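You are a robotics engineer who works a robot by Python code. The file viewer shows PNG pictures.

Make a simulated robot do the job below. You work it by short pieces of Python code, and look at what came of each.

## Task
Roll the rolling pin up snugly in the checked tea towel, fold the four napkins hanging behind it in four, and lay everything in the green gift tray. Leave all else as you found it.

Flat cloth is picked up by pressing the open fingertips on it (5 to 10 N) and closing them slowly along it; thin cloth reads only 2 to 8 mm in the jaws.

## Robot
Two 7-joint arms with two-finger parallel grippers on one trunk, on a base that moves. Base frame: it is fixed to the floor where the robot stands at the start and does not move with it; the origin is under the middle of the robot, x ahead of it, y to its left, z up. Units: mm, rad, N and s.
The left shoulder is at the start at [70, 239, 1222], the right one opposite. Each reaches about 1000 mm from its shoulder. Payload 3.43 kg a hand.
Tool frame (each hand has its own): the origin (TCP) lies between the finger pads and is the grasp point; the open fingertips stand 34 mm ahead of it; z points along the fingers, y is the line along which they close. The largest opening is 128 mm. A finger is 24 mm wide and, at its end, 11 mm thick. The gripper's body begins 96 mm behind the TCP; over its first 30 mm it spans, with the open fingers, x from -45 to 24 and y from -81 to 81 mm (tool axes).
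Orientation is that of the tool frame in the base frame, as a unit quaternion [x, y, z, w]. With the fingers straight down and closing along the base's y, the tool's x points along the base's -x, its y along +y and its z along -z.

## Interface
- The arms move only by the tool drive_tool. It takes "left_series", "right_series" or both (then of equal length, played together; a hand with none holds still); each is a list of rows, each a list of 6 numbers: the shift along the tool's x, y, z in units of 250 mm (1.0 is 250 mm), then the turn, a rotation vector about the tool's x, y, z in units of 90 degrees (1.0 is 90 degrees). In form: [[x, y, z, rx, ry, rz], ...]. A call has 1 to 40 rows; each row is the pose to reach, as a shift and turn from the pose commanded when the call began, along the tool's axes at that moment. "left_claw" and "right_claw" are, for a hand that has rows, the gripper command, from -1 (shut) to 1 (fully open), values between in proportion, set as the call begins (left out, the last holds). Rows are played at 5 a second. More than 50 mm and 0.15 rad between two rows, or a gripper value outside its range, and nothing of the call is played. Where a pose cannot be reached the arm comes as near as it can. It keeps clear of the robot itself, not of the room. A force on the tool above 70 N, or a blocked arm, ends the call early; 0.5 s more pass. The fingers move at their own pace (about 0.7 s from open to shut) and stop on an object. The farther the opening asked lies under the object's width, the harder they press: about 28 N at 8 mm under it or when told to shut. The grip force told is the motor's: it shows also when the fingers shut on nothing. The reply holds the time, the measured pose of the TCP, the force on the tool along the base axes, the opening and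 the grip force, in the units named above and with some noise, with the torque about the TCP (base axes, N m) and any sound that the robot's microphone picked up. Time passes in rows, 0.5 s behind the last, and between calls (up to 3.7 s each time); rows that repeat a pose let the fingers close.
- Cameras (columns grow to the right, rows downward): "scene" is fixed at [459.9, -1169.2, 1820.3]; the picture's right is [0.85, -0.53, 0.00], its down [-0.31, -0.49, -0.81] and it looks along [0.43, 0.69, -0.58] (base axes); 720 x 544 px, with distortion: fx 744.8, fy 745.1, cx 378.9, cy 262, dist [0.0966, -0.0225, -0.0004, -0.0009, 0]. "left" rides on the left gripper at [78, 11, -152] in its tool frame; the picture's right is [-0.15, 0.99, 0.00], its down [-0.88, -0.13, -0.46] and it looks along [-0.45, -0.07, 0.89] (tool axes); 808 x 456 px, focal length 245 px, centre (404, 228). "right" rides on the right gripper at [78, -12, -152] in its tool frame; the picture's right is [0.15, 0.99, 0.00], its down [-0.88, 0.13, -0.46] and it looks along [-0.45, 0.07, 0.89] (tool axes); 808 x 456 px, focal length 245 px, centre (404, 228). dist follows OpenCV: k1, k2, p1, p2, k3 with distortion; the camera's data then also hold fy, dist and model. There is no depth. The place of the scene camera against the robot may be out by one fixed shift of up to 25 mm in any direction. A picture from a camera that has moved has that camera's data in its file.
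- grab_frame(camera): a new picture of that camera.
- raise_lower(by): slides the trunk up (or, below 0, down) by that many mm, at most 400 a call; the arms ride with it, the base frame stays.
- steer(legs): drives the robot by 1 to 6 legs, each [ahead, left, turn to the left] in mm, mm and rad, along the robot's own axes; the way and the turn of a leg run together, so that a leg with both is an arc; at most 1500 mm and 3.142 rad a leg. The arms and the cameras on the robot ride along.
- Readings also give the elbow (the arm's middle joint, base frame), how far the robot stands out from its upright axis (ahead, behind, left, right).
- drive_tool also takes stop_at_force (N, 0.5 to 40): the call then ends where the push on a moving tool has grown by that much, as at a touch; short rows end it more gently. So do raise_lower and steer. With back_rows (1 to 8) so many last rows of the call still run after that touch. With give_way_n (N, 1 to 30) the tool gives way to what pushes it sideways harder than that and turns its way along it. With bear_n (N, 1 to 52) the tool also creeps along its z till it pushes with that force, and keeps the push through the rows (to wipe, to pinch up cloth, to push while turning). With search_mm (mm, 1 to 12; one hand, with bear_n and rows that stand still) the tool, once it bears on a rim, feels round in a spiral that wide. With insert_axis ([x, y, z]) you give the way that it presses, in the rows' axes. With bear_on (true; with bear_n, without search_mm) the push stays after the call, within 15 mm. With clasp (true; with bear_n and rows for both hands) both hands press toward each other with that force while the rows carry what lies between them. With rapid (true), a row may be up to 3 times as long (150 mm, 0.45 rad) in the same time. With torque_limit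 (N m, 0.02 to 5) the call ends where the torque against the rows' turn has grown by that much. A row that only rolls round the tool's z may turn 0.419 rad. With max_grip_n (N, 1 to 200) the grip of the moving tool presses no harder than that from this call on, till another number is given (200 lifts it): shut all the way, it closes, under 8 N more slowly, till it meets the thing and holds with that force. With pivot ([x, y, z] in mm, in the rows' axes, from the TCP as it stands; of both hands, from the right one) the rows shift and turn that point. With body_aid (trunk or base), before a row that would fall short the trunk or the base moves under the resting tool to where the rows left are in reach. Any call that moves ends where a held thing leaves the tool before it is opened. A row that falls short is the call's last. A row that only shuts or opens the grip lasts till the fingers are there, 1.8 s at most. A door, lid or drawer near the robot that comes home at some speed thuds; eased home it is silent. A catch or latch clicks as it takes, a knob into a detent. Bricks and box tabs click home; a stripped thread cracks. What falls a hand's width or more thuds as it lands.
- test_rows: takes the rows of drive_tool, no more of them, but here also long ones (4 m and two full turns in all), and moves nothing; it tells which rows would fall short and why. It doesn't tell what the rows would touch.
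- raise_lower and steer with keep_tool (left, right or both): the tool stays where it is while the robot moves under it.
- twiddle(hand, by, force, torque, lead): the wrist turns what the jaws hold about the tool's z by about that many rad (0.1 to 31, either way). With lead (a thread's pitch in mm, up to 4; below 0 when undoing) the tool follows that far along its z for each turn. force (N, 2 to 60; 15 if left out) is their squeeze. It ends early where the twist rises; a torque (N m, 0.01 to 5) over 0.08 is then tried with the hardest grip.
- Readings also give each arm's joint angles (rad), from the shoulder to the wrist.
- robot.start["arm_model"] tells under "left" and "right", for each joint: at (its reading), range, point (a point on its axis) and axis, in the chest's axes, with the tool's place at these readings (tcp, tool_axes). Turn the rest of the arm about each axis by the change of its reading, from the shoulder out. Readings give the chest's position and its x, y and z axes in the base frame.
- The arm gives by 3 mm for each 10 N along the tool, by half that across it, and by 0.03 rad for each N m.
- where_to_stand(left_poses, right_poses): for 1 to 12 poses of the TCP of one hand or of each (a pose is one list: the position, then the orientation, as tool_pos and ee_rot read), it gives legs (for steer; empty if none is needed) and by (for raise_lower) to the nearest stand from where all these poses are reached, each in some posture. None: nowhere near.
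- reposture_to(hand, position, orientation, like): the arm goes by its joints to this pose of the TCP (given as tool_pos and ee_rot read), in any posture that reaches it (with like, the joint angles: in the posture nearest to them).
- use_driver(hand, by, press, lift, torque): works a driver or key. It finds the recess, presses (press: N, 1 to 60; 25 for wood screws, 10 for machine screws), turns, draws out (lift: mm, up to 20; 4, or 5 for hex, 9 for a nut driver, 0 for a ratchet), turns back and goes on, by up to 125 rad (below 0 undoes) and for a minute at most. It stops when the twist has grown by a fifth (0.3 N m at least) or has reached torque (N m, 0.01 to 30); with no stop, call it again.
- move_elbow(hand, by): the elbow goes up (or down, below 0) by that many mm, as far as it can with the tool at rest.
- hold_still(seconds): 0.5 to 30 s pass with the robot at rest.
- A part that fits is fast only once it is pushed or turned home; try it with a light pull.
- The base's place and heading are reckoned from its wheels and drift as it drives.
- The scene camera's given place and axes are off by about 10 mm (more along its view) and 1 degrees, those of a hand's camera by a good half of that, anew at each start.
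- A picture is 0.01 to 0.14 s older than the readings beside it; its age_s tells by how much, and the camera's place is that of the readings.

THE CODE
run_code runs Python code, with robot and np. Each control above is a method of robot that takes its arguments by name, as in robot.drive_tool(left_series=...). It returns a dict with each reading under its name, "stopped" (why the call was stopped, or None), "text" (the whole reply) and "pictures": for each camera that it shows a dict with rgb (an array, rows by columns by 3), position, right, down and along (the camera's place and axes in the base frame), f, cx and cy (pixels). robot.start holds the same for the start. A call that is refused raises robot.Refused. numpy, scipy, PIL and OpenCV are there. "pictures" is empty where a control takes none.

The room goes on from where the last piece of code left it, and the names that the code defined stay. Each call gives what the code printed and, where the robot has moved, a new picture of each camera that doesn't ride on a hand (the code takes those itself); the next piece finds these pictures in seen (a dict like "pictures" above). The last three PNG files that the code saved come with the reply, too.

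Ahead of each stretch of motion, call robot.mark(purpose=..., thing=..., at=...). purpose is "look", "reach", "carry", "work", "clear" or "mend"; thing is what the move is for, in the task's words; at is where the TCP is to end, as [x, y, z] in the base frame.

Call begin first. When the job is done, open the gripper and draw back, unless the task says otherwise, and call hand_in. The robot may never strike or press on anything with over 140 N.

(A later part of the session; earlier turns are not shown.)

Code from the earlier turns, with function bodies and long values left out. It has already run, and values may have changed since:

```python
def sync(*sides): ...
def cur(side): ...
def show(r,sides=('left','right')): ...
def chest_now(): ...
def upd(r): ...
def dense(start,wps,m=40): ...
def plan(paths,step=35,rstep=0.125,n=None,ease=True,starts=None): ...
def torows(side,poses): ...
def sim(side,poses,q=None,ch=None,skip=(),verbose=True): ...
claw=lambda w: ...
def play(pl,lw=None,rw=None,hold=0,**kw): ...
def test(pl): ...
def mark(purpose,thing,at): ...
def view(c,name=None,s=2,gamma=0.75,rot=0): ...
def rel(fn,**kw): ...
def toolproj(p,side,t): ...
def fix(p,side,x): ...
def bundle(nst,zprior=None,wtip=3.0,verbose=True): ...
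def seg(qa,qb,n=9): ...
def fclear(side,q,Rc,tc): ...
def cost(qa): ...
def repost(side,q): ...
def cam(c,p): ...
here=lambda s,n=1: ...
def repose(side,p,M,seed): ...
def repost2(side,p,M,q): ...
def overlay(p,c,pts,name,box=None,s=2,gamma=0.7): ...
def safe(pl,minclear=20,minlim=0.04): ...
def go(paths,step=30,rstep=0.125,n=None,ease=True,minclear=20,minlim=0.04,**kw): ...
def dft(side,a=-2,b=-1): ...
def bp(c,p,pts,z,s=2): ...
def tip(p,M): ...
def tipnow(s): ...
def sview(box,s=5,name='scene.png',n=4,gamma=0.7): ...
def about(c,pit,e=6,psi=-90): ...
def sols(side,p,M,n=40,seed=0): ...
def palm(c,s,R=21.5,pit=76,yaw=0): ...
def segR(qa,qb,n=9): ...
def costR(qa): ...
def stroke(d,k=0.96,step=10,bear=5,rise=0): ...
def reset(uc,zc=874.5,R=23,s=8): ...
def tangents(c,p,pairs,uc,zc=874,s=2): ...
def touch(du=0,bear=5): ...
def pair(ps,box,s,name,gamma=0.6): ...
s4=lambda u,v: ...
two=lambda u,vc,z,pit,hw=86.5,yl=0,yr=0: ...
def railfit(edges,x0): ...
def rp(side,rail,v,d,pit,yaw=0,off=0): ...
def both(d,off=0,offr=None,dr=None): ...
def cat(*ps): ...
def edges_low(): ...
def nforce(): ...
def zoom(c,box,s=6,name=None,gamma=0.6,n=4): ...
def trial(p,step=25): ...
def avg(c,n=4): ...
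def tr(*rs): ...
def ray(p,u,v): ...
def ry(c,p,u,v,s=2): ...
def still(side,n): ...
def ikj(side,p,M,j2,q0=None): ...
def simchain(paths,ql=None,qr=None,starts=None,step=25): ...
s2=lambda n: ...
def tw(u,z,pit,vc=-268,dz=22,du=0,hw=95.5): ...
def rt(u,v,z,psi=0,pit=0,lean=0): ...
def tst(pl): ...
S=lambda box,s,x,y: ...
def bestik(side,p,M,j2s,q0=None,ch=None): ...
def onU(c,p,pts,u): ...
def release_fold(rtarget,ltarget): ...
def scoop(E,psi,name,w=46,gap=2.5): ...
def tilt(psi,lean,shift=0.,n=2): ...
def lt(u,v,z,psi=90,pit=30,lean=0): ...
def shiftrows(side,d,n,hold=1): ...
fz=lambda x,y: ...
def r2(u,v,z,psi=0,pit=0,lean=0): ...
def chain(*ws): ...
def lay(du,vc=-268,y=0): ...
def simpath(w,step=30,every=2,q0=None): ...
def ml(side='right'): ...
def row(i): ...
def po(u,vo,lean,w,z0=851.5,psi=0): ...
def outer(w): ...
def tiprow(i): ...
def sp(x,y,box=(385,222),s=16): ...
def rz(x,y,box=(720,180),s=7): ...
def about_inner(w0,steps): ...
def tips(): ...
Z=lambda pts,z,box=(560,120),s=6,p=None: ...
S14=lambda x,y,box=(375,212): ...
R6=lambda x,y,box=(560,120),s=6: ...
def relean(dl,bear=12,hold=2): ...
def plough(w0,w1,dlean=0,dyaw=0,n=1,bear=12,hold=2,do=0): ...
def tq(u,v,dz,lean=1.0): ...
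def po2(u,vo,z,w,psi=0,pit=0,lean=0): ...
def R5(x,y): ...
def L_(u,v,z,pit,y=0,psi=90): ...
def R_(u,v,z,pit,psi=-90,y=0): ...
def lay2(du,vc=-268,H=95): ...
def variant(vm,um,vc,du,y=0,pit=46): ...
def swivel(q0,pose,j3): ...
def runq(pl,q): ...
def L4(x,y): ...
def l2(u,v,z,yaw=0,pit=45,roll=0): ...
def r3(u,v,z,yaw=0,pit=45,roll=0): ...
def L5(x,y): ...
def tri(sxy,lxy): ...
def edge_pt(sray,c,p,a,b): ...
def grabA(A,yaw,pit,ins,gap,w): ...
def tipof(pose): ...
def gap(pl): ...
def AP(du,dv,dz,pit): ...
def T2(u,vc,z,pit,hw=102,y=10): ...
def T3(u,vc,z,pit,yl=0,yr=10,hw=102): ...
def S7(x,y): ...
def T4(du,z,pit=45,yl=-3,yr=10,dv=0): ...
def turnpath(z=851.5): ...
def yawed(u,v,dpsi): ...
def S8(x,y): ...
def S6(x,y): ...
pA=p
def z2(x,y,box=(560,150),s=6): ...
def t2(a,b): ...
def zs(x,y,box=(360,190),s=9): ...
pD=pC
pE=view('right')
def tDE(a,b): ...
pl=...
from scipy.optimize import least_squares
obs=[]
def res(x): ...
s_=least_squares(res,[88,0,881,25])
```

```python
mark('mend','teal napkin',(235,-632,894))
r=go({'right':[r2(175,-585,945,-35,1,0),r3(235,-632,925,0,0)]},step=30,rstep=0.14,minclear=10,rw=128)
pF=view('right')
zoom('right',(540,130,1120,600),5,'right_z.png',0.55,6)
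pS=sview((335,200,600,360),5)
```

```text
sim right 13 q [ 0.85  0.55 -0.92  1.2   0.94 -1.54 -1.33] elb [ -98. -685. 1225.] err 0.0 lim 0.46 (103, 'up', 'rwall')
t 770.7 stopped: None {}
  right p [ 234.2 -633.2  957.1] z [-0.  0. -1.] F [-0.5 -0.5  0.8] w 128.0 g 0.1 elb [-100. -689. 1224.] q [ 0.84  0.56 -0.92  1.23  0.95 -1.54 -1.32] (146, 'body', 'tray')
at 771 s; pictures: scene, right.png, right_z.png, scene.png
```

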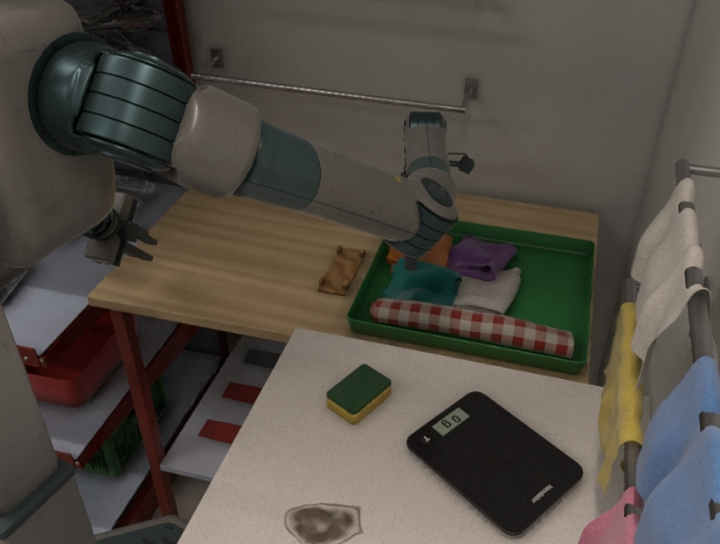

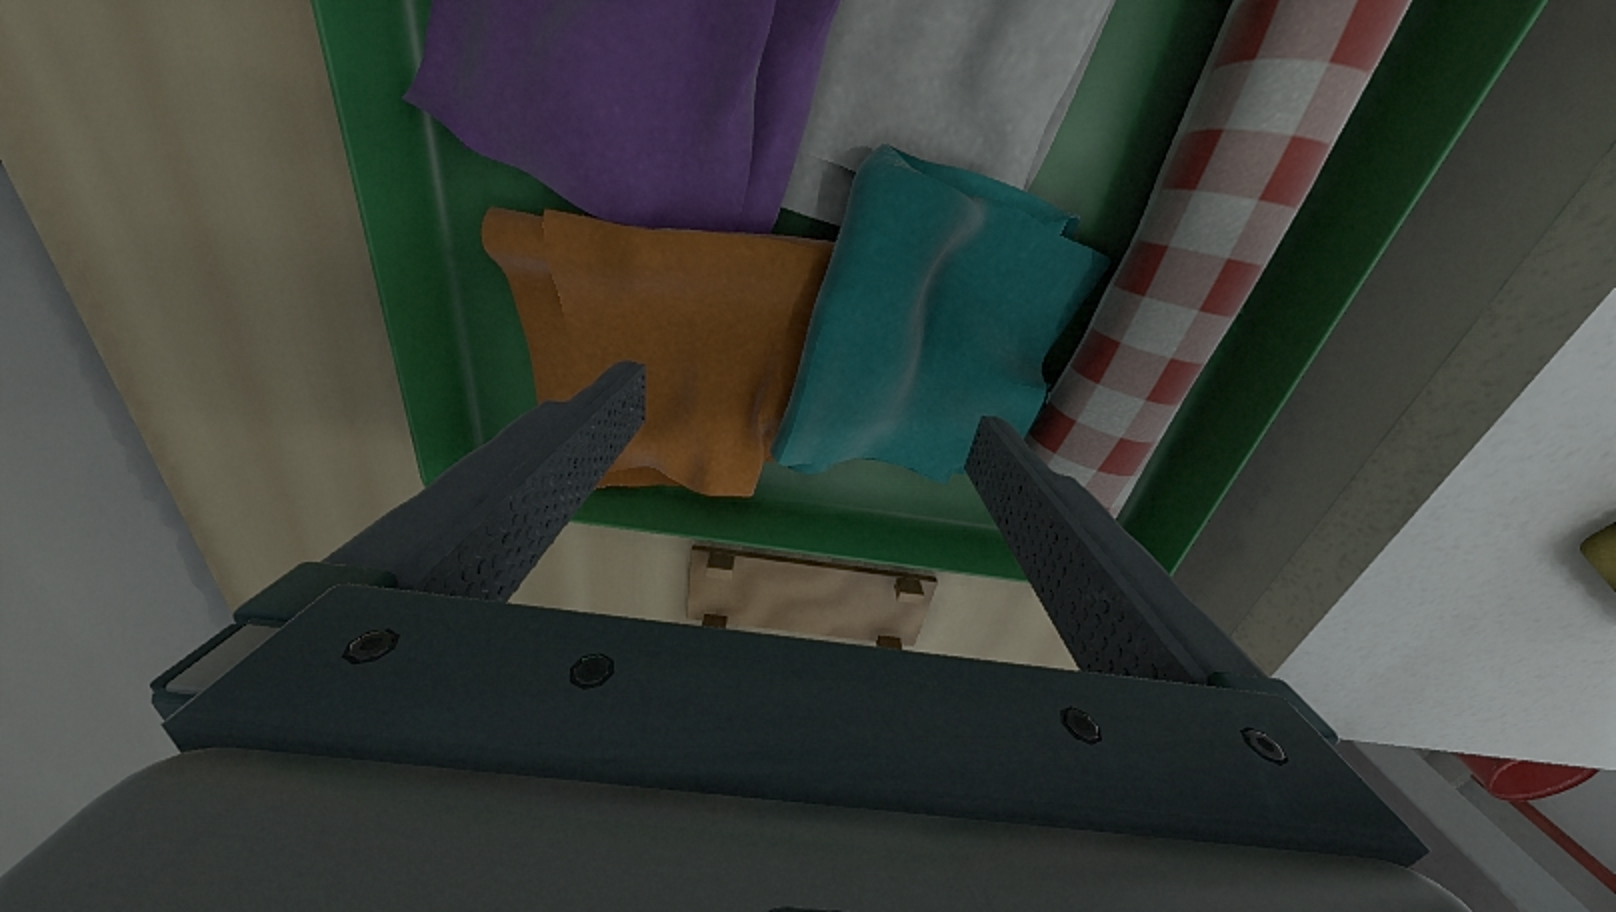

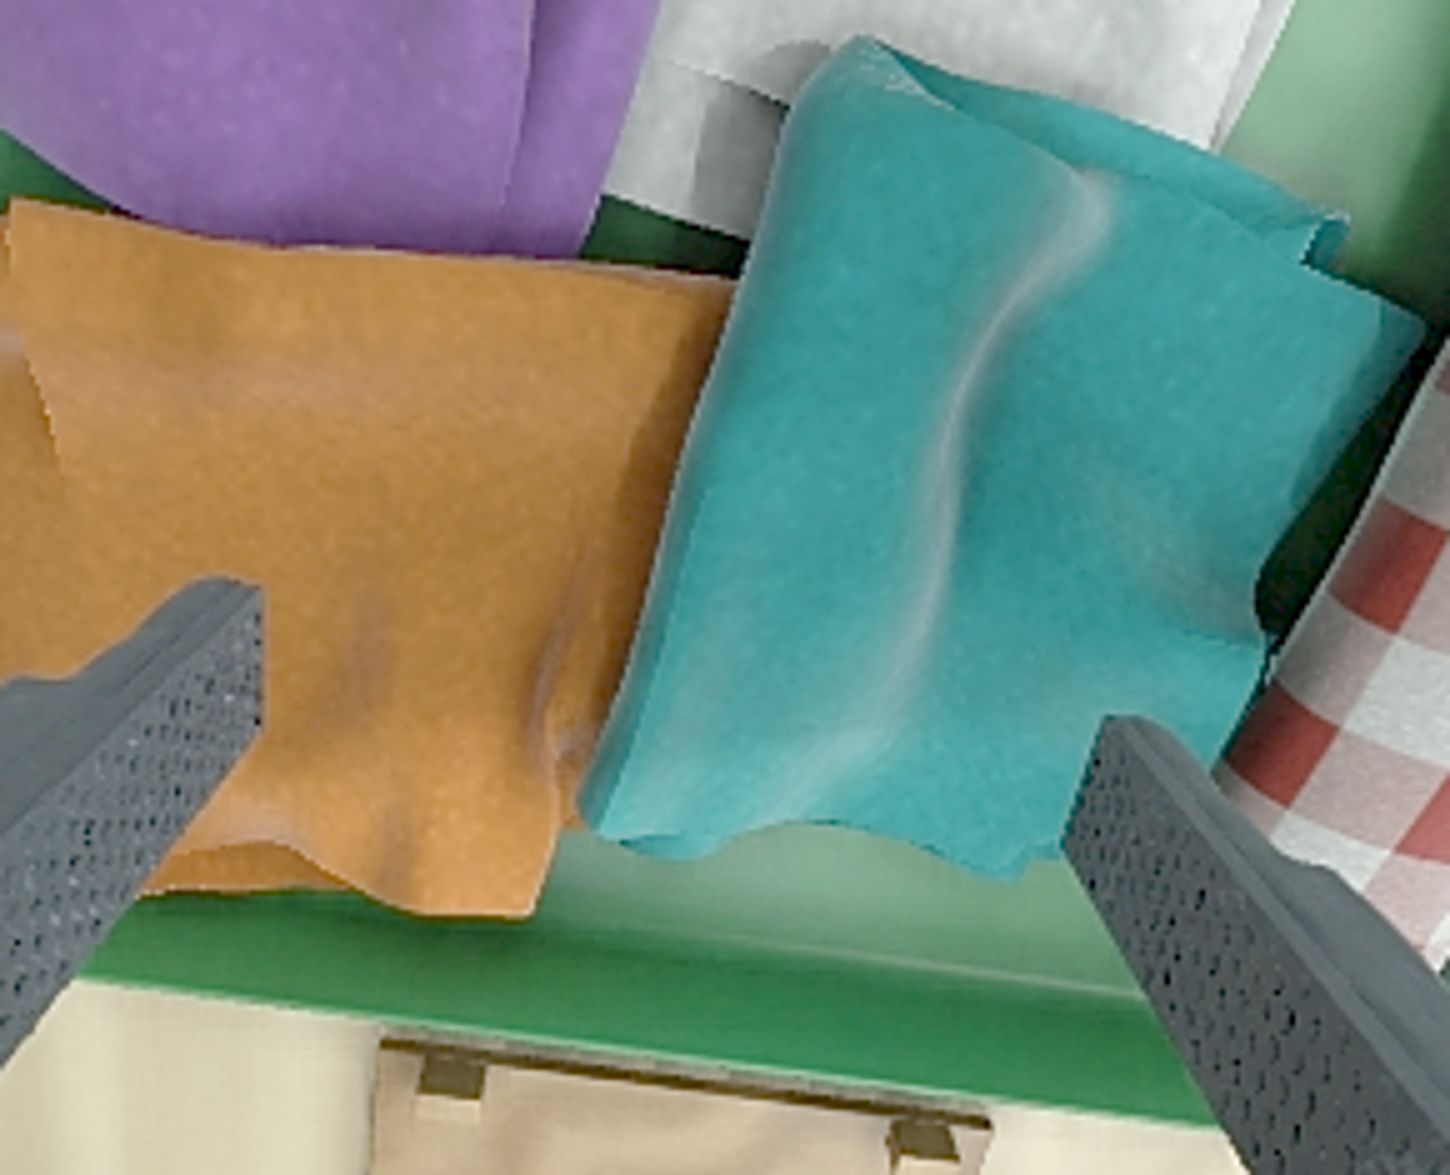

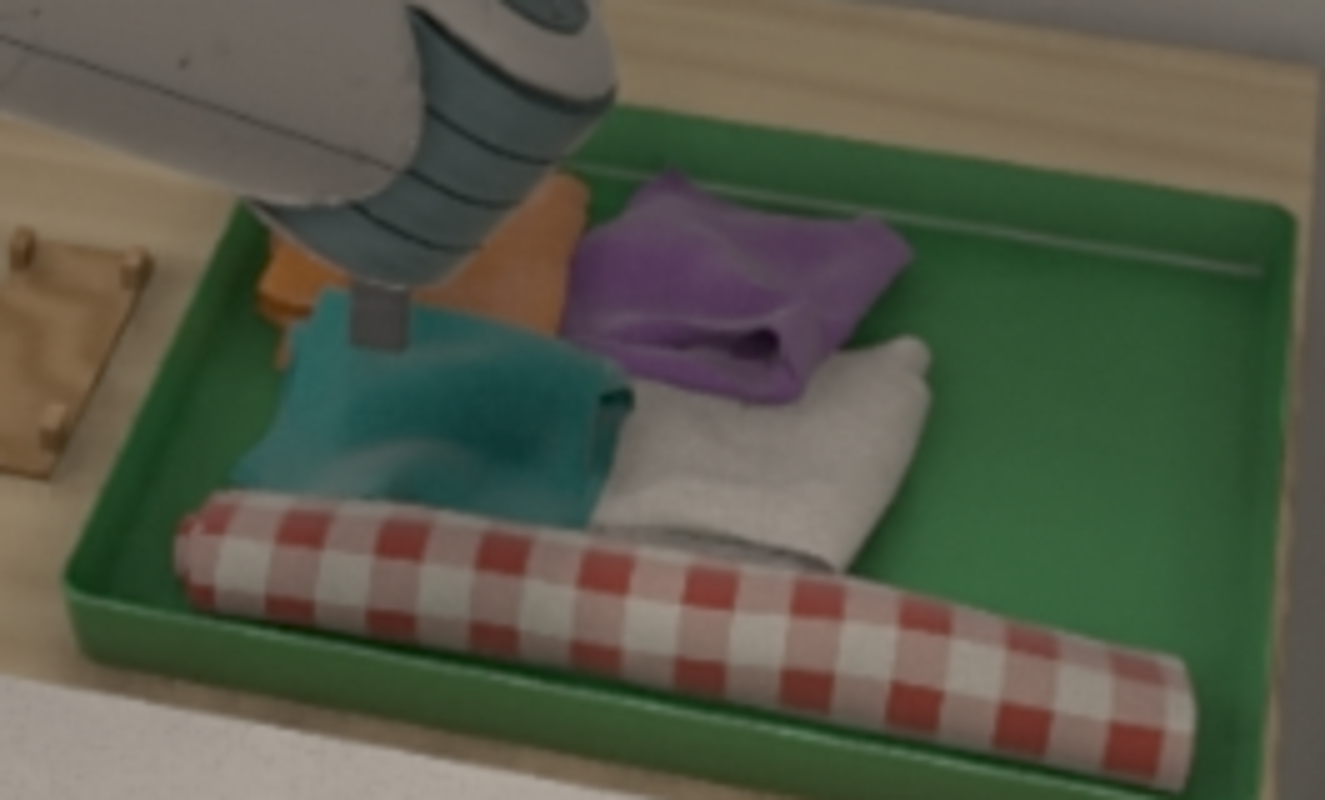

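```python
print('orange back',bp('right',pF,[(484,235),(515,300),(538,400)],862),'wall foot',bp('right',pF,[(440,200),(470,400)],856))
r=go({'right':[r3(237,-642,890,0,0),r3(237,-642,864,0,0)]},step=16,minclear=0)
row(-1)
r=play(still('right',10),bear_n=6)
row(-1);dft('right')
```

```text
orange back [[ 389.3 -671.5  862. ]
 [ 378.9 -644.9  862. ]
 [ 373.  -595.1  862. ]] wall foot [[ 410.1 -682.2  856. ]
 [ 412.  -586.5  856. ]]
 sim right 5 q [ 0.82  0.5  -0.94  1.02  0.92 -1.41 -1.42] elb [ -92. -664. 1209.] err 0.0 lim 0.48 (84, 'body', 'tray')
t 772.3 stopped: None {}
  right p [ 235.8 -643.3  895.8] z [-0.01 -0.   -1.  ] F [-0.  -1.2  1.6] w 128.0 g 0.1 elb [ -94. -667. 1207.] q [ 0.82  0.51 -0.94  1.05  0.91 -1.42 -1.41] (85, 'body', 'tray')
-1 0 [ 235.8 -643.3  895.8] lean -0.14 pit -0.31 psi -90.0 F [-0.  -1.2  1.6] T [0.237 0.095 0.02 ] w 128.0 g 0.1
t 774.4 stopped: None {}
  right p [ 236.4 -643.3  890.9] z [-0.01 -0.   -1.  ] F [ 0.2 -1.5  6. ] w 128.0 g 0.0 elb [ -92. -664. 1206.] q [ 0.81  0.5  -0.94  1.03  0.91 -1.4  -1.42] (80, 'body', 'tray')
-1 0 [ 236.4 -643.3  890.9] lean -0.14 pit -0.31 psi -90.0 F [ 0.2 -1.5  6. ] T [ 0.32   0.127 -0.02 ] w 128.0 g 0.0
right dF [ 0.2 -0.3  4.4] dT [ 0.084  0.032 -0.04 ] centre of pressure u,v -9.0 21.7
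at 774 s; pictures: scene
```

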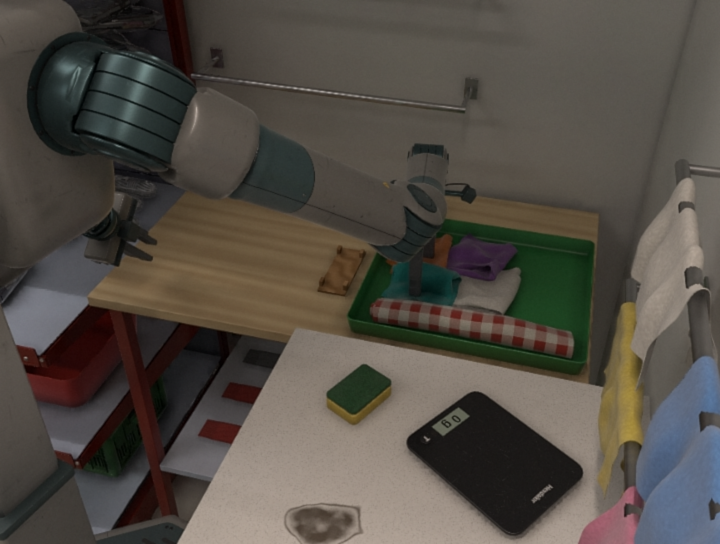

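```python
c=cur('right')
r=play({'right':[(c[0]+np.array([d,0,0]),c[1]) for d in (3,8,13,18,22,22)]},bear_n=5)
row(-1)
pG=zoom('right',(540,130,1200,640),5,'right_z.png',0.55,6)
pS=sview((335,200,600,360),5)
```

```text
t 776.0 stopped: None {}
  right p [ 258.3 -643.   891. ] z [-0.01 -0.   -1.  ] F [-2.  -1.7  4.2] w 128.0 g 0.1 elb [ -70. -647. 1213.] q [ 0.86  0.44 -0.94  0.91  0.91 -1.38 -1.48] (81, 'body', 'tray')
-1 0 [ 258.3 -643.   891. ] lean -0.14 pit -0.31 psi -90.0 F [-2.  -1.7  4.2] T [ 0.309 -0.107  0.01 ] w 128.0 g 0.1
at 776 s; pictures: scene, right_z.png, scene.png
```

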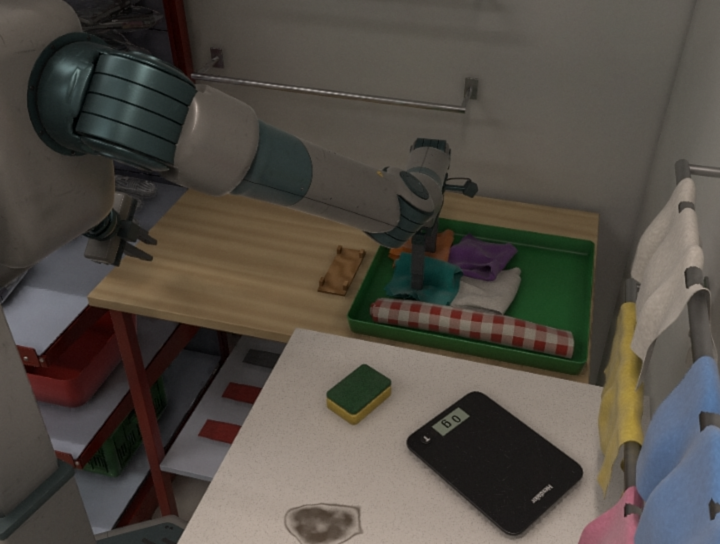

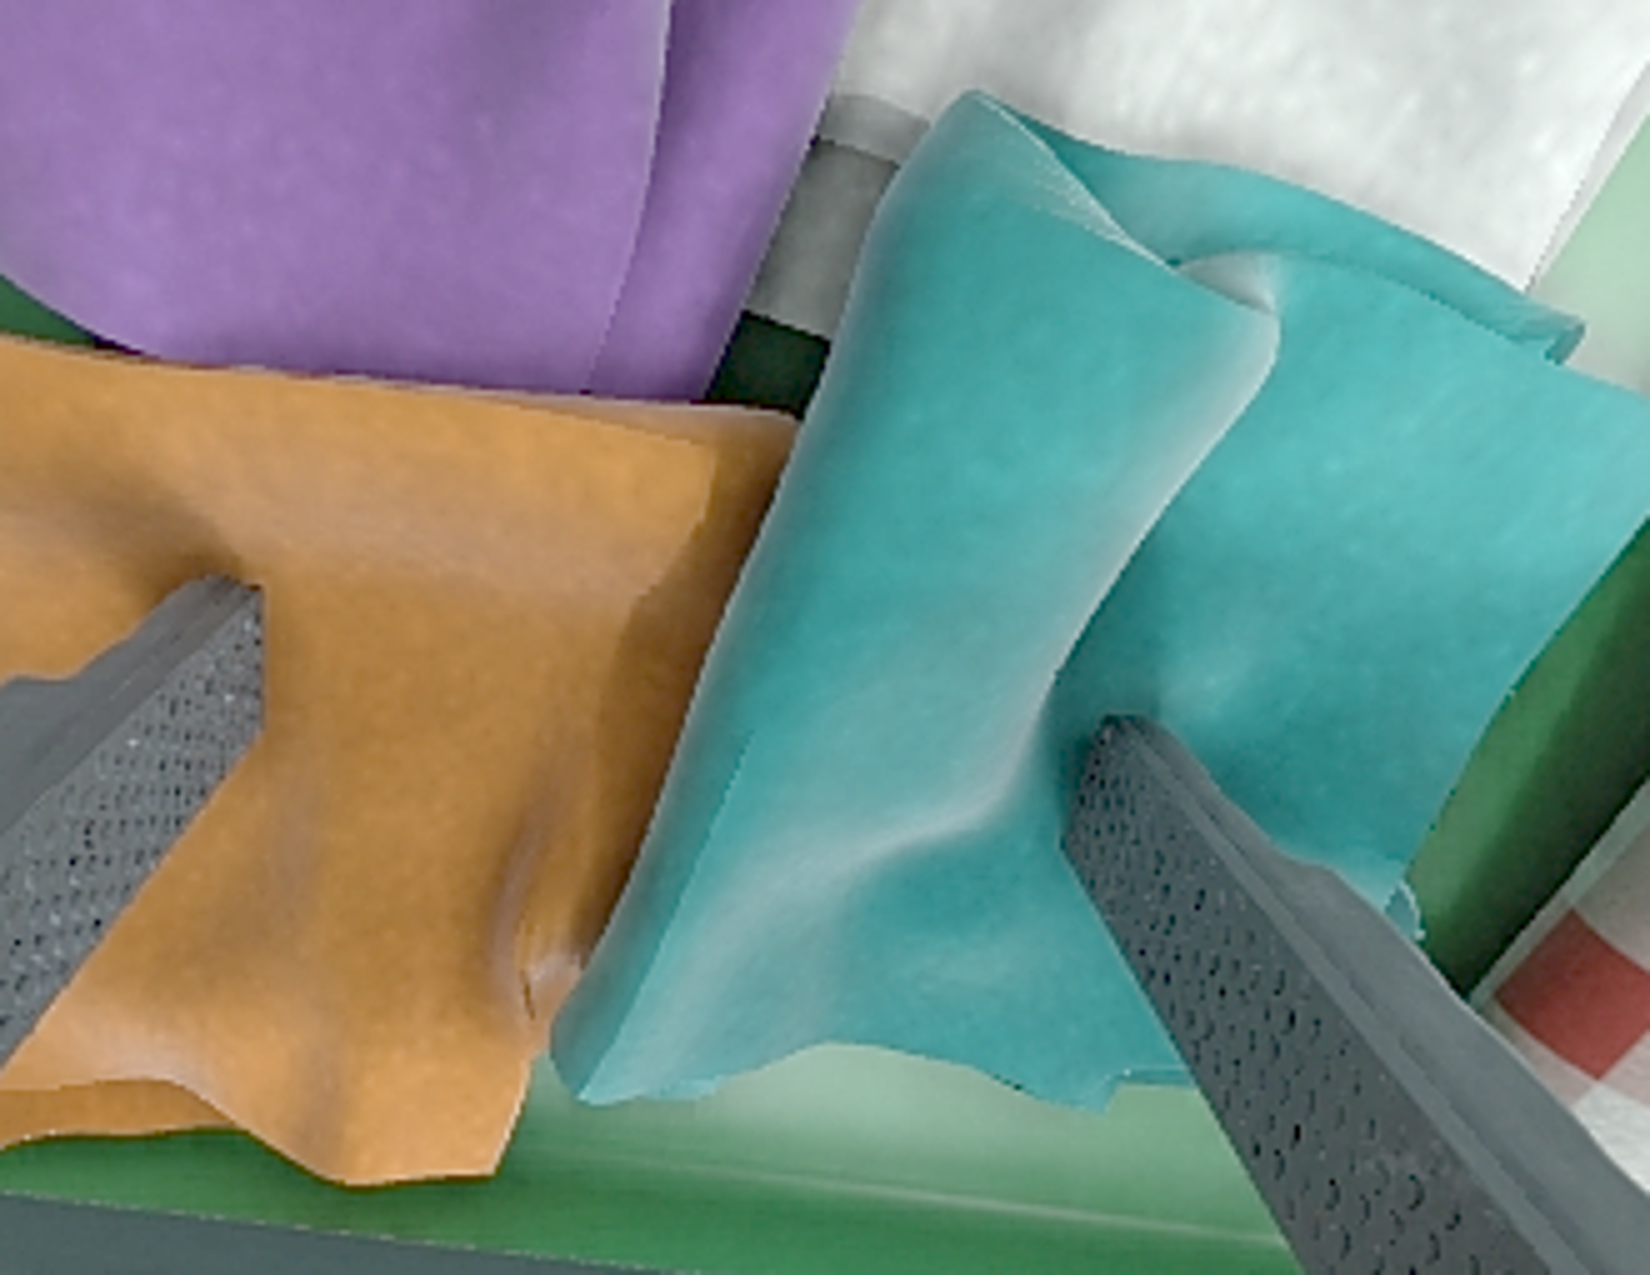

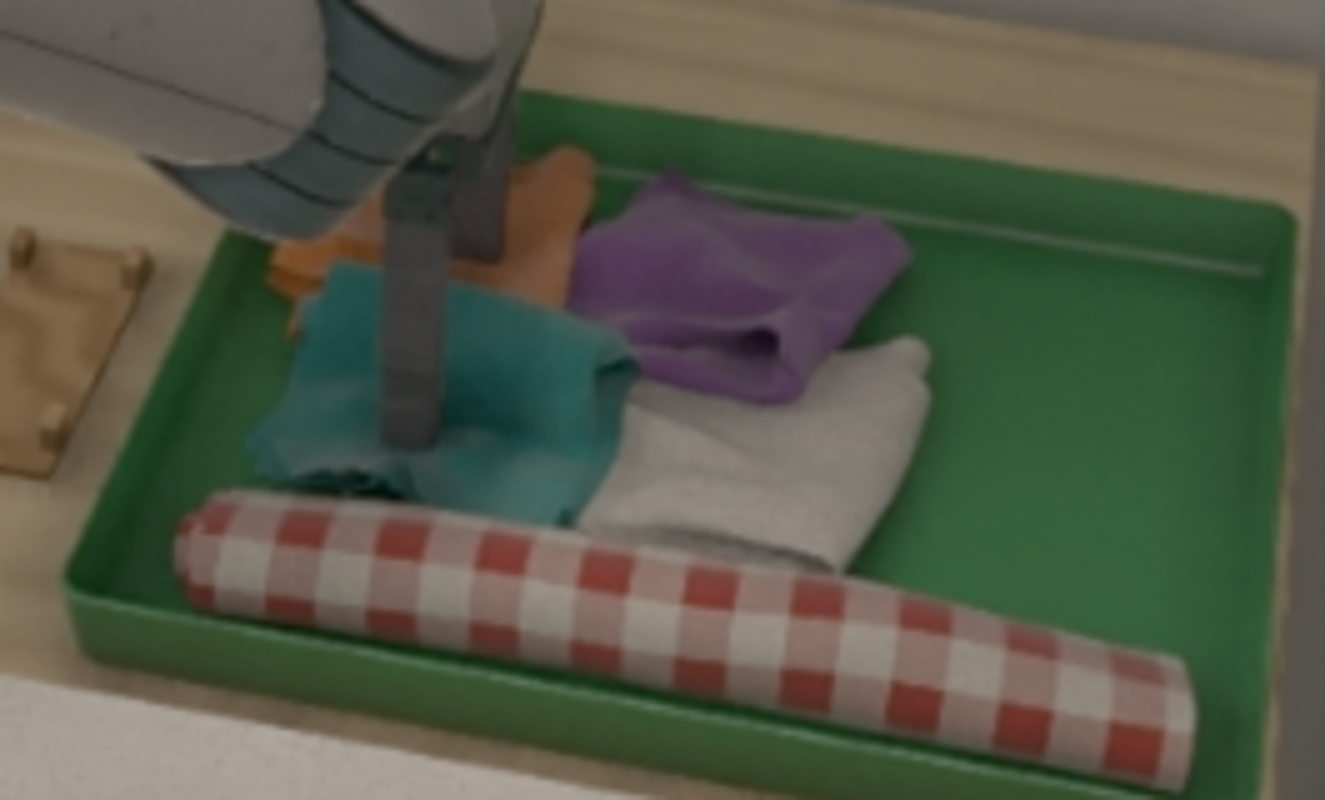

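```python
r=go({'right':[r3(256,-643,900,0,0),r3(225,-643,930,0,0),r3(92,-645,930,0,-2)]},step=32,minclear=0)
pH=view('right')
zoom('right',(500,200,960,600),7,'right_z.png',0.55,6)
pS=sview((360,230,480,330),11)
```

```text
sim right 8 q [ 0.62  0.83 -0.87  1.69  1.   -1.59 -1.15] elb [-217. -756. 1222.] err 0.0 lim 0.41 (82, 'up', 'rwall')
t 778.1 stopped: None {}
  right p [  93.  -644.5  962.4] z [-0.03  0.   -1.  ] F [ 0.3 -1.3  1. ] w 128.0 g 0.0 elb [-220. -758. 1221.] q [ 0.61  0.83 -0.86  1.71  0.99 -1.59 -1.14] (80, 'up', 'rwall')
at 778 s; pictures: scene, right.png, right_z.png, scene.png
```

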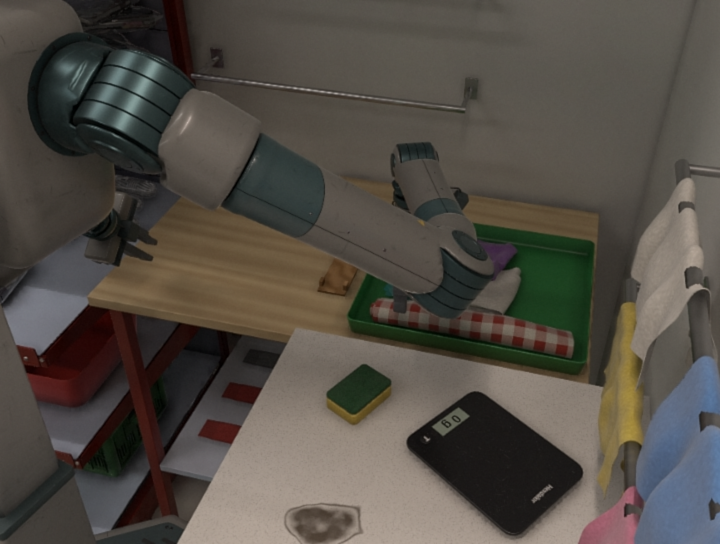

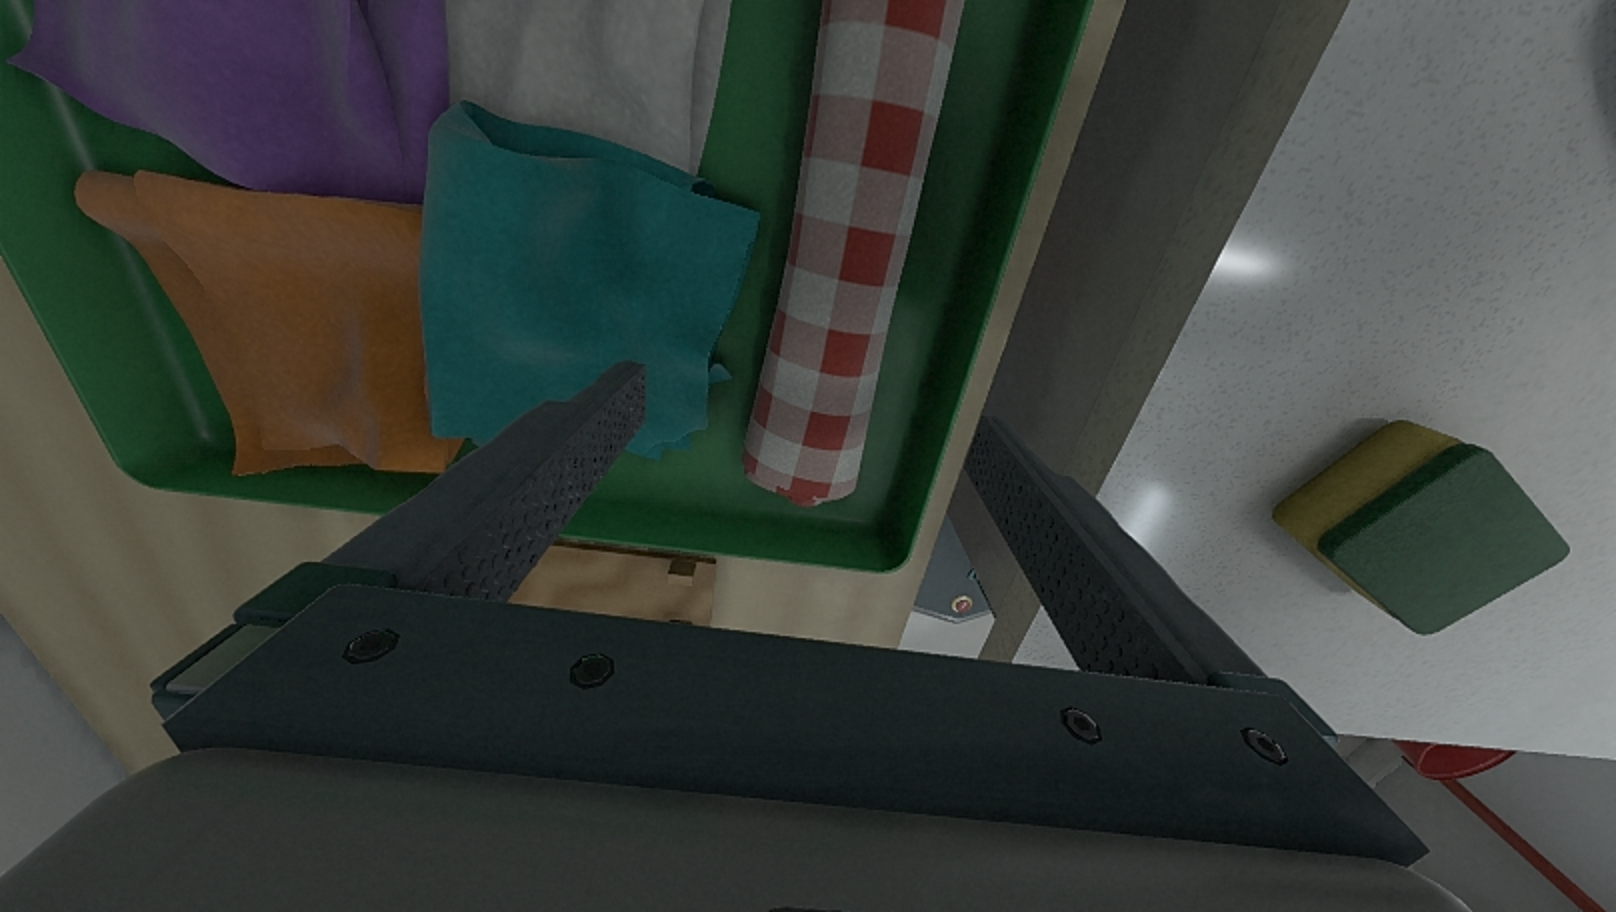

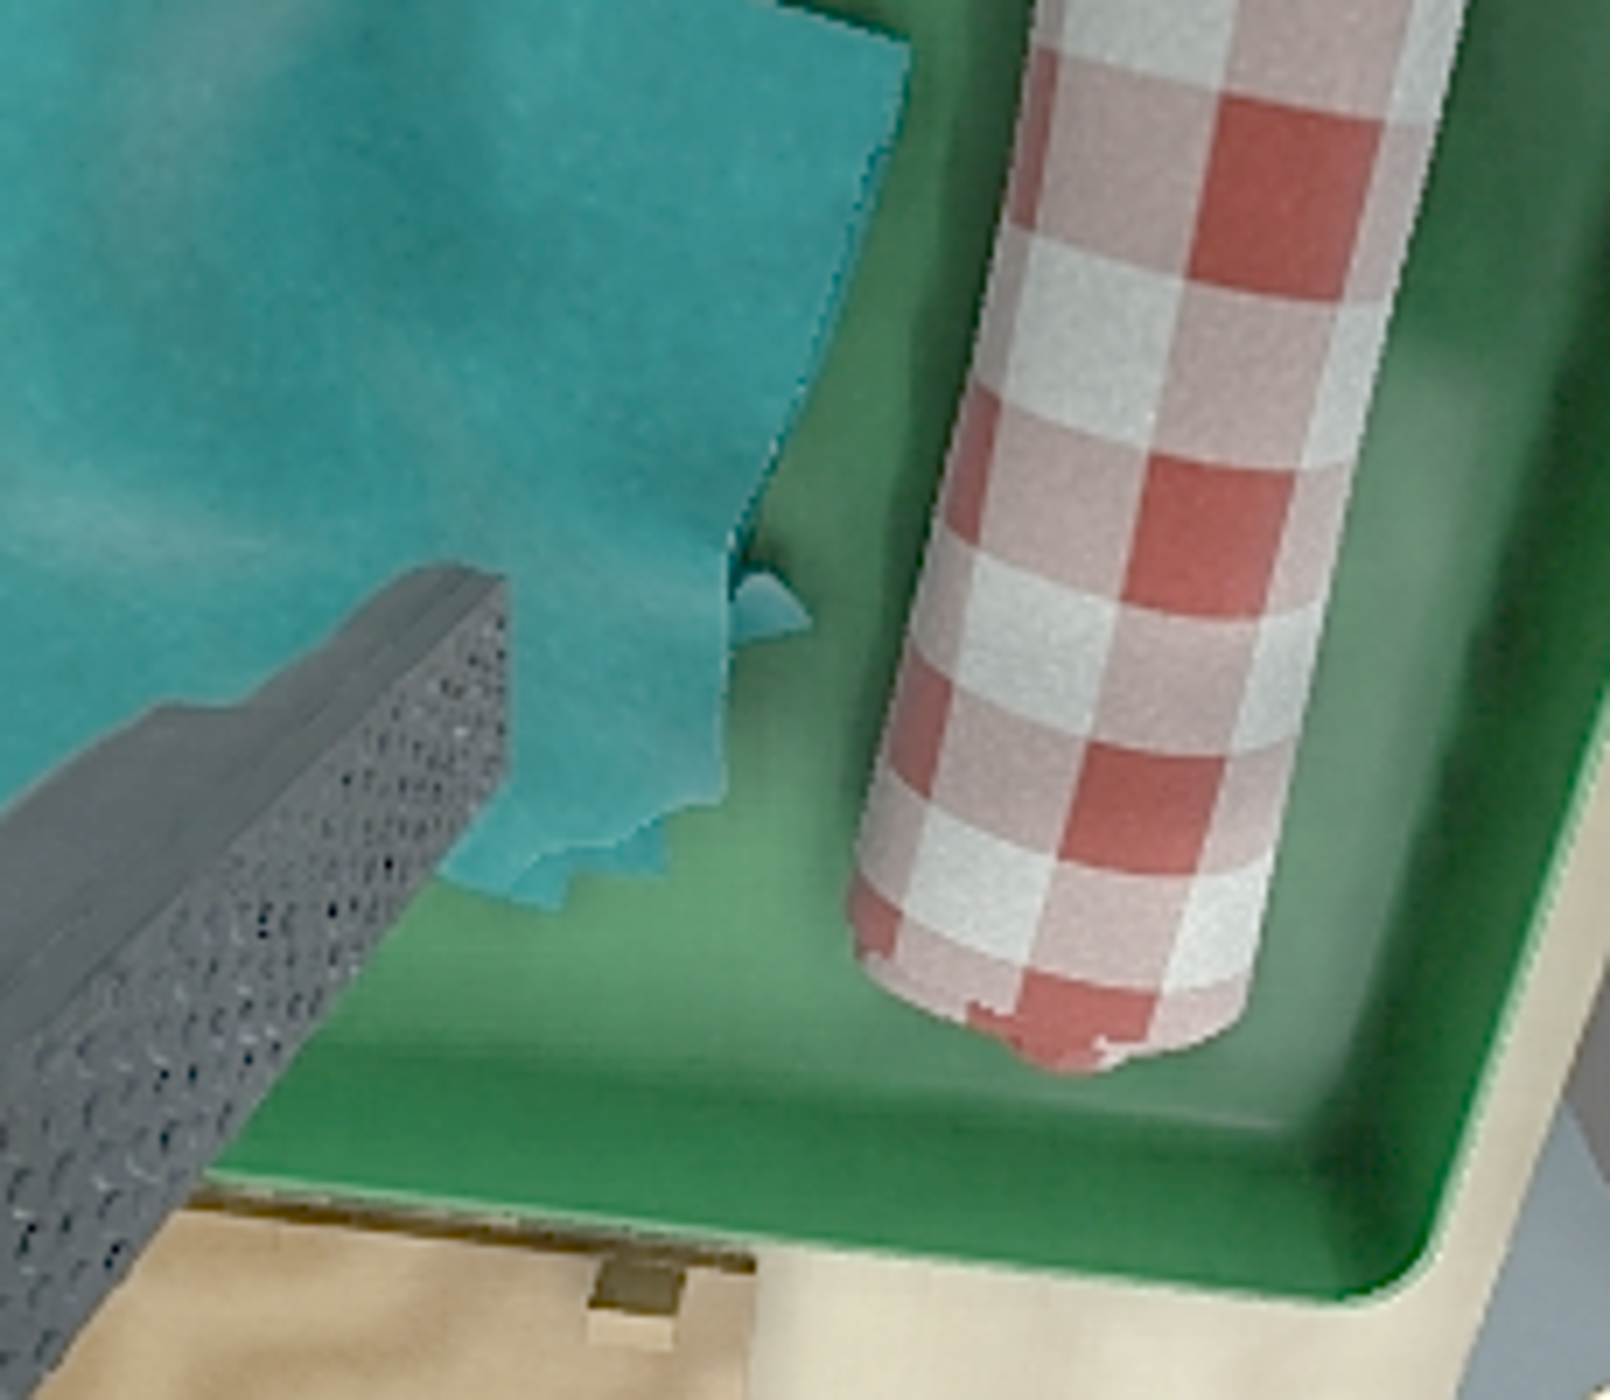

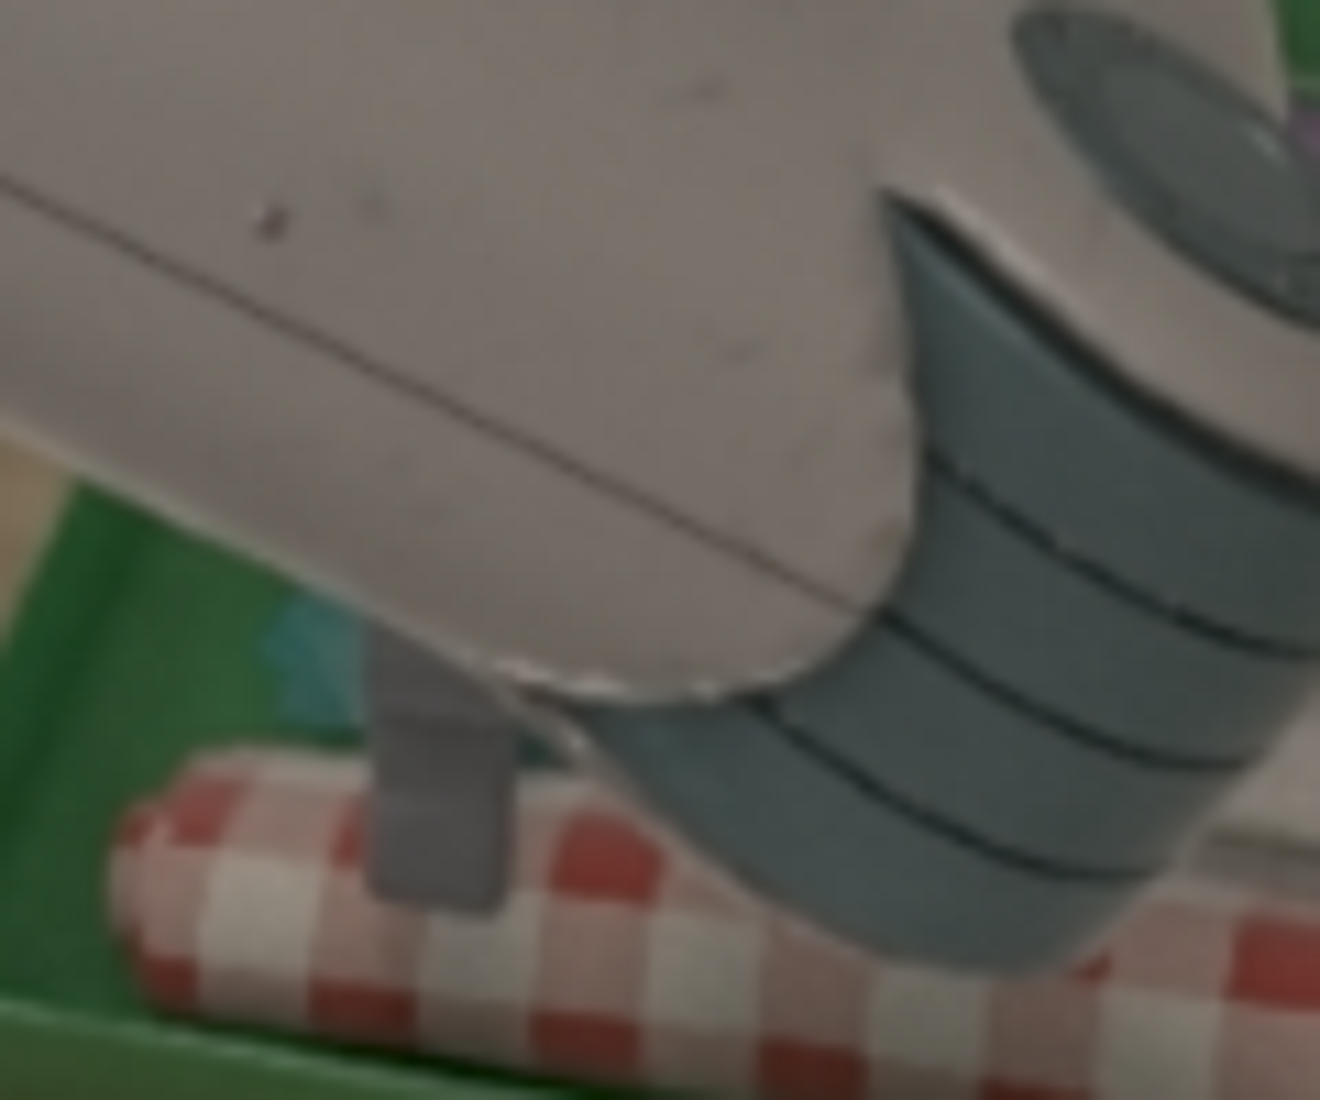

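```python
bx=(500,200)
for k,v in {'Ctip':(812,628),'Ctop':(762,573),'Cbase':(735,643),'outer1':(727,545),'outer2':(722,800),'outer3':(727,640),'A':(665,872),'B':(560,908),'headR':(908,45)}.items():
    print(k,[list(map(float,bp('right',pH,[z2(*v,box=bx,s=7)],z)[0])) for z in (856.5,865,872)])
print('roll far',bp('right',pH,[z2(*v,box=bx,s=7) for v in [(985,330),(935,520),(900,660),(865,830),(850,910)]],880))
print('roll near',bp('right',pH,[z2(*v,box=bx,s=7) for v in [(1385,350),(1335,580),(1290,790),(1250,1000)]],880))
print('rim',bp('right',pH,[z2(*v,box=bx,s=7) for v in [(1590,740),(1500,1040)]],885),'foot',bp('right',pH,[z2(*v,box=bx,s=7) for v in [(1500,500),(1400,900)]],856))
```

```text
Ctip [[131.7, -630.1, 856.5], [130.9, -633.1, 865.0], [130.3, -635.6, 872.0]]
Ctop [[139.7, -637.5, 856.5], [138.7, -640.3, 865.0], [137.8, -642.5, 872.0]]
Cbase [[143.0, -626.0, 856.5], [141.8, -629.2, 865.0], [140.9, -631.7, 872.0]]
outer1 [[145.1, -641.0, 856.5], [143.9, -643.6, 865.0], [142.9, -645.8, 872.0]]
outer2 [[143.3, -599.7, 856.5], [142.1, -603.7, 865.0], [141.2, -607.1, 872.0]]
outer3 [[144.2, -626.3, 856.5], [143.0, -629.4, 865.0], [142.0, -632.0, 872.0]]
A [[151.6, -585.6, 856.5], [150.1, -590.1, 865.0], [148.9, -593.8, 872.0]]
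B [[168.1, -576.5, 856.5], [166.1, -581.3, 865.0], [164.4, -585.3, 872.0]]
headR [[126.2, -710.7, 856.5], [125.6, -711.0, 865.0], [125.1, -711.2, 872.0]]
roll far [[ 111.4 -680.9  880. ]
 [ 114.8 -655.8  880. ]
 [ 117.2 -635.7  880. ]
 [ 119.4 -609.2  880. ]
 [ 120.3 -595.8  880. ]]
roll near [[  60.8 -686.3  880. ]
 [  60.3 -655.8  880. ]
 [  59.7 -624.5  880. ]
 [  58.3 -589.2  880. ]]
rim [[  21.1 -640.3  885. ]
 [  20.3 -590.7  885. ]] foot [[  33.8 -664.7  856. ]
 [  32.3 -597.9  856. ]]
at 778 s; pictures: none, as the robot has not moved
```

```python
mark('reach','teal napkin',(91,-632,892))
r=go({'right':[r3(90.5,-636,922,0,-2)]},n=3,minclear=0,rw=78)
r=go({'right':[r3(90.5,-632,895,0,-2),r3(90.5,-632,876,0,-2)]},step=14,minclear=0)
row(-1)
pH=zoom('right',(560,230,1060,600),7,'right_z.png',0.55,6)
```

```text
sim right 3 q [ 0.61  0.81 -0.87  1.69  0.98 -1.59 -1.14] elb [-217. -752. 1215.] err 0.0 lim 0.41 (83, 'up', 'rwall')
t 779.0 stopped: None {}
  right p [  91.7 -636.5  954.9] z [-0.03 -0.   -1.  ] F [ 0.1 -1.5  1.6] w 77.9 g 0.0 elb [-219. -753. 1216.] q [ 0.61  0.82 -0.87  1.71  0.98 -1.58 -1.13] (84, 'up', 'rwall')
 sim right 5 q [ 0.58  0.77 -0.9   1.61  0.93 -1.51 -1.17] elb [-217. -738. 1198.] err 0.0 lim 0.43 (88, 'up', 'rwall')
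t 780.5 stopped: None {}
  right p [  91.6 -631.7  908.2] z [-0.03  0.   -1.  ] F [-0.1 -1.4  1.4] w 77.9 g 0.0 elb [-219. -740. 1198.] q [ 0.57  0.78 -0.9   1.62  0.93 -1.5  -1.16] (96, 'body', 'tray')
-1 0 [  91.6 -631.7  908.2] lean 0.04 pit -1.9 psi -90.0 F [-0.1 -1.4  1.4] T [ 0.236 -0.054  0.02 ] w 77.9 g 0.0
at 780 s; pictures: scene, right_z.png
```

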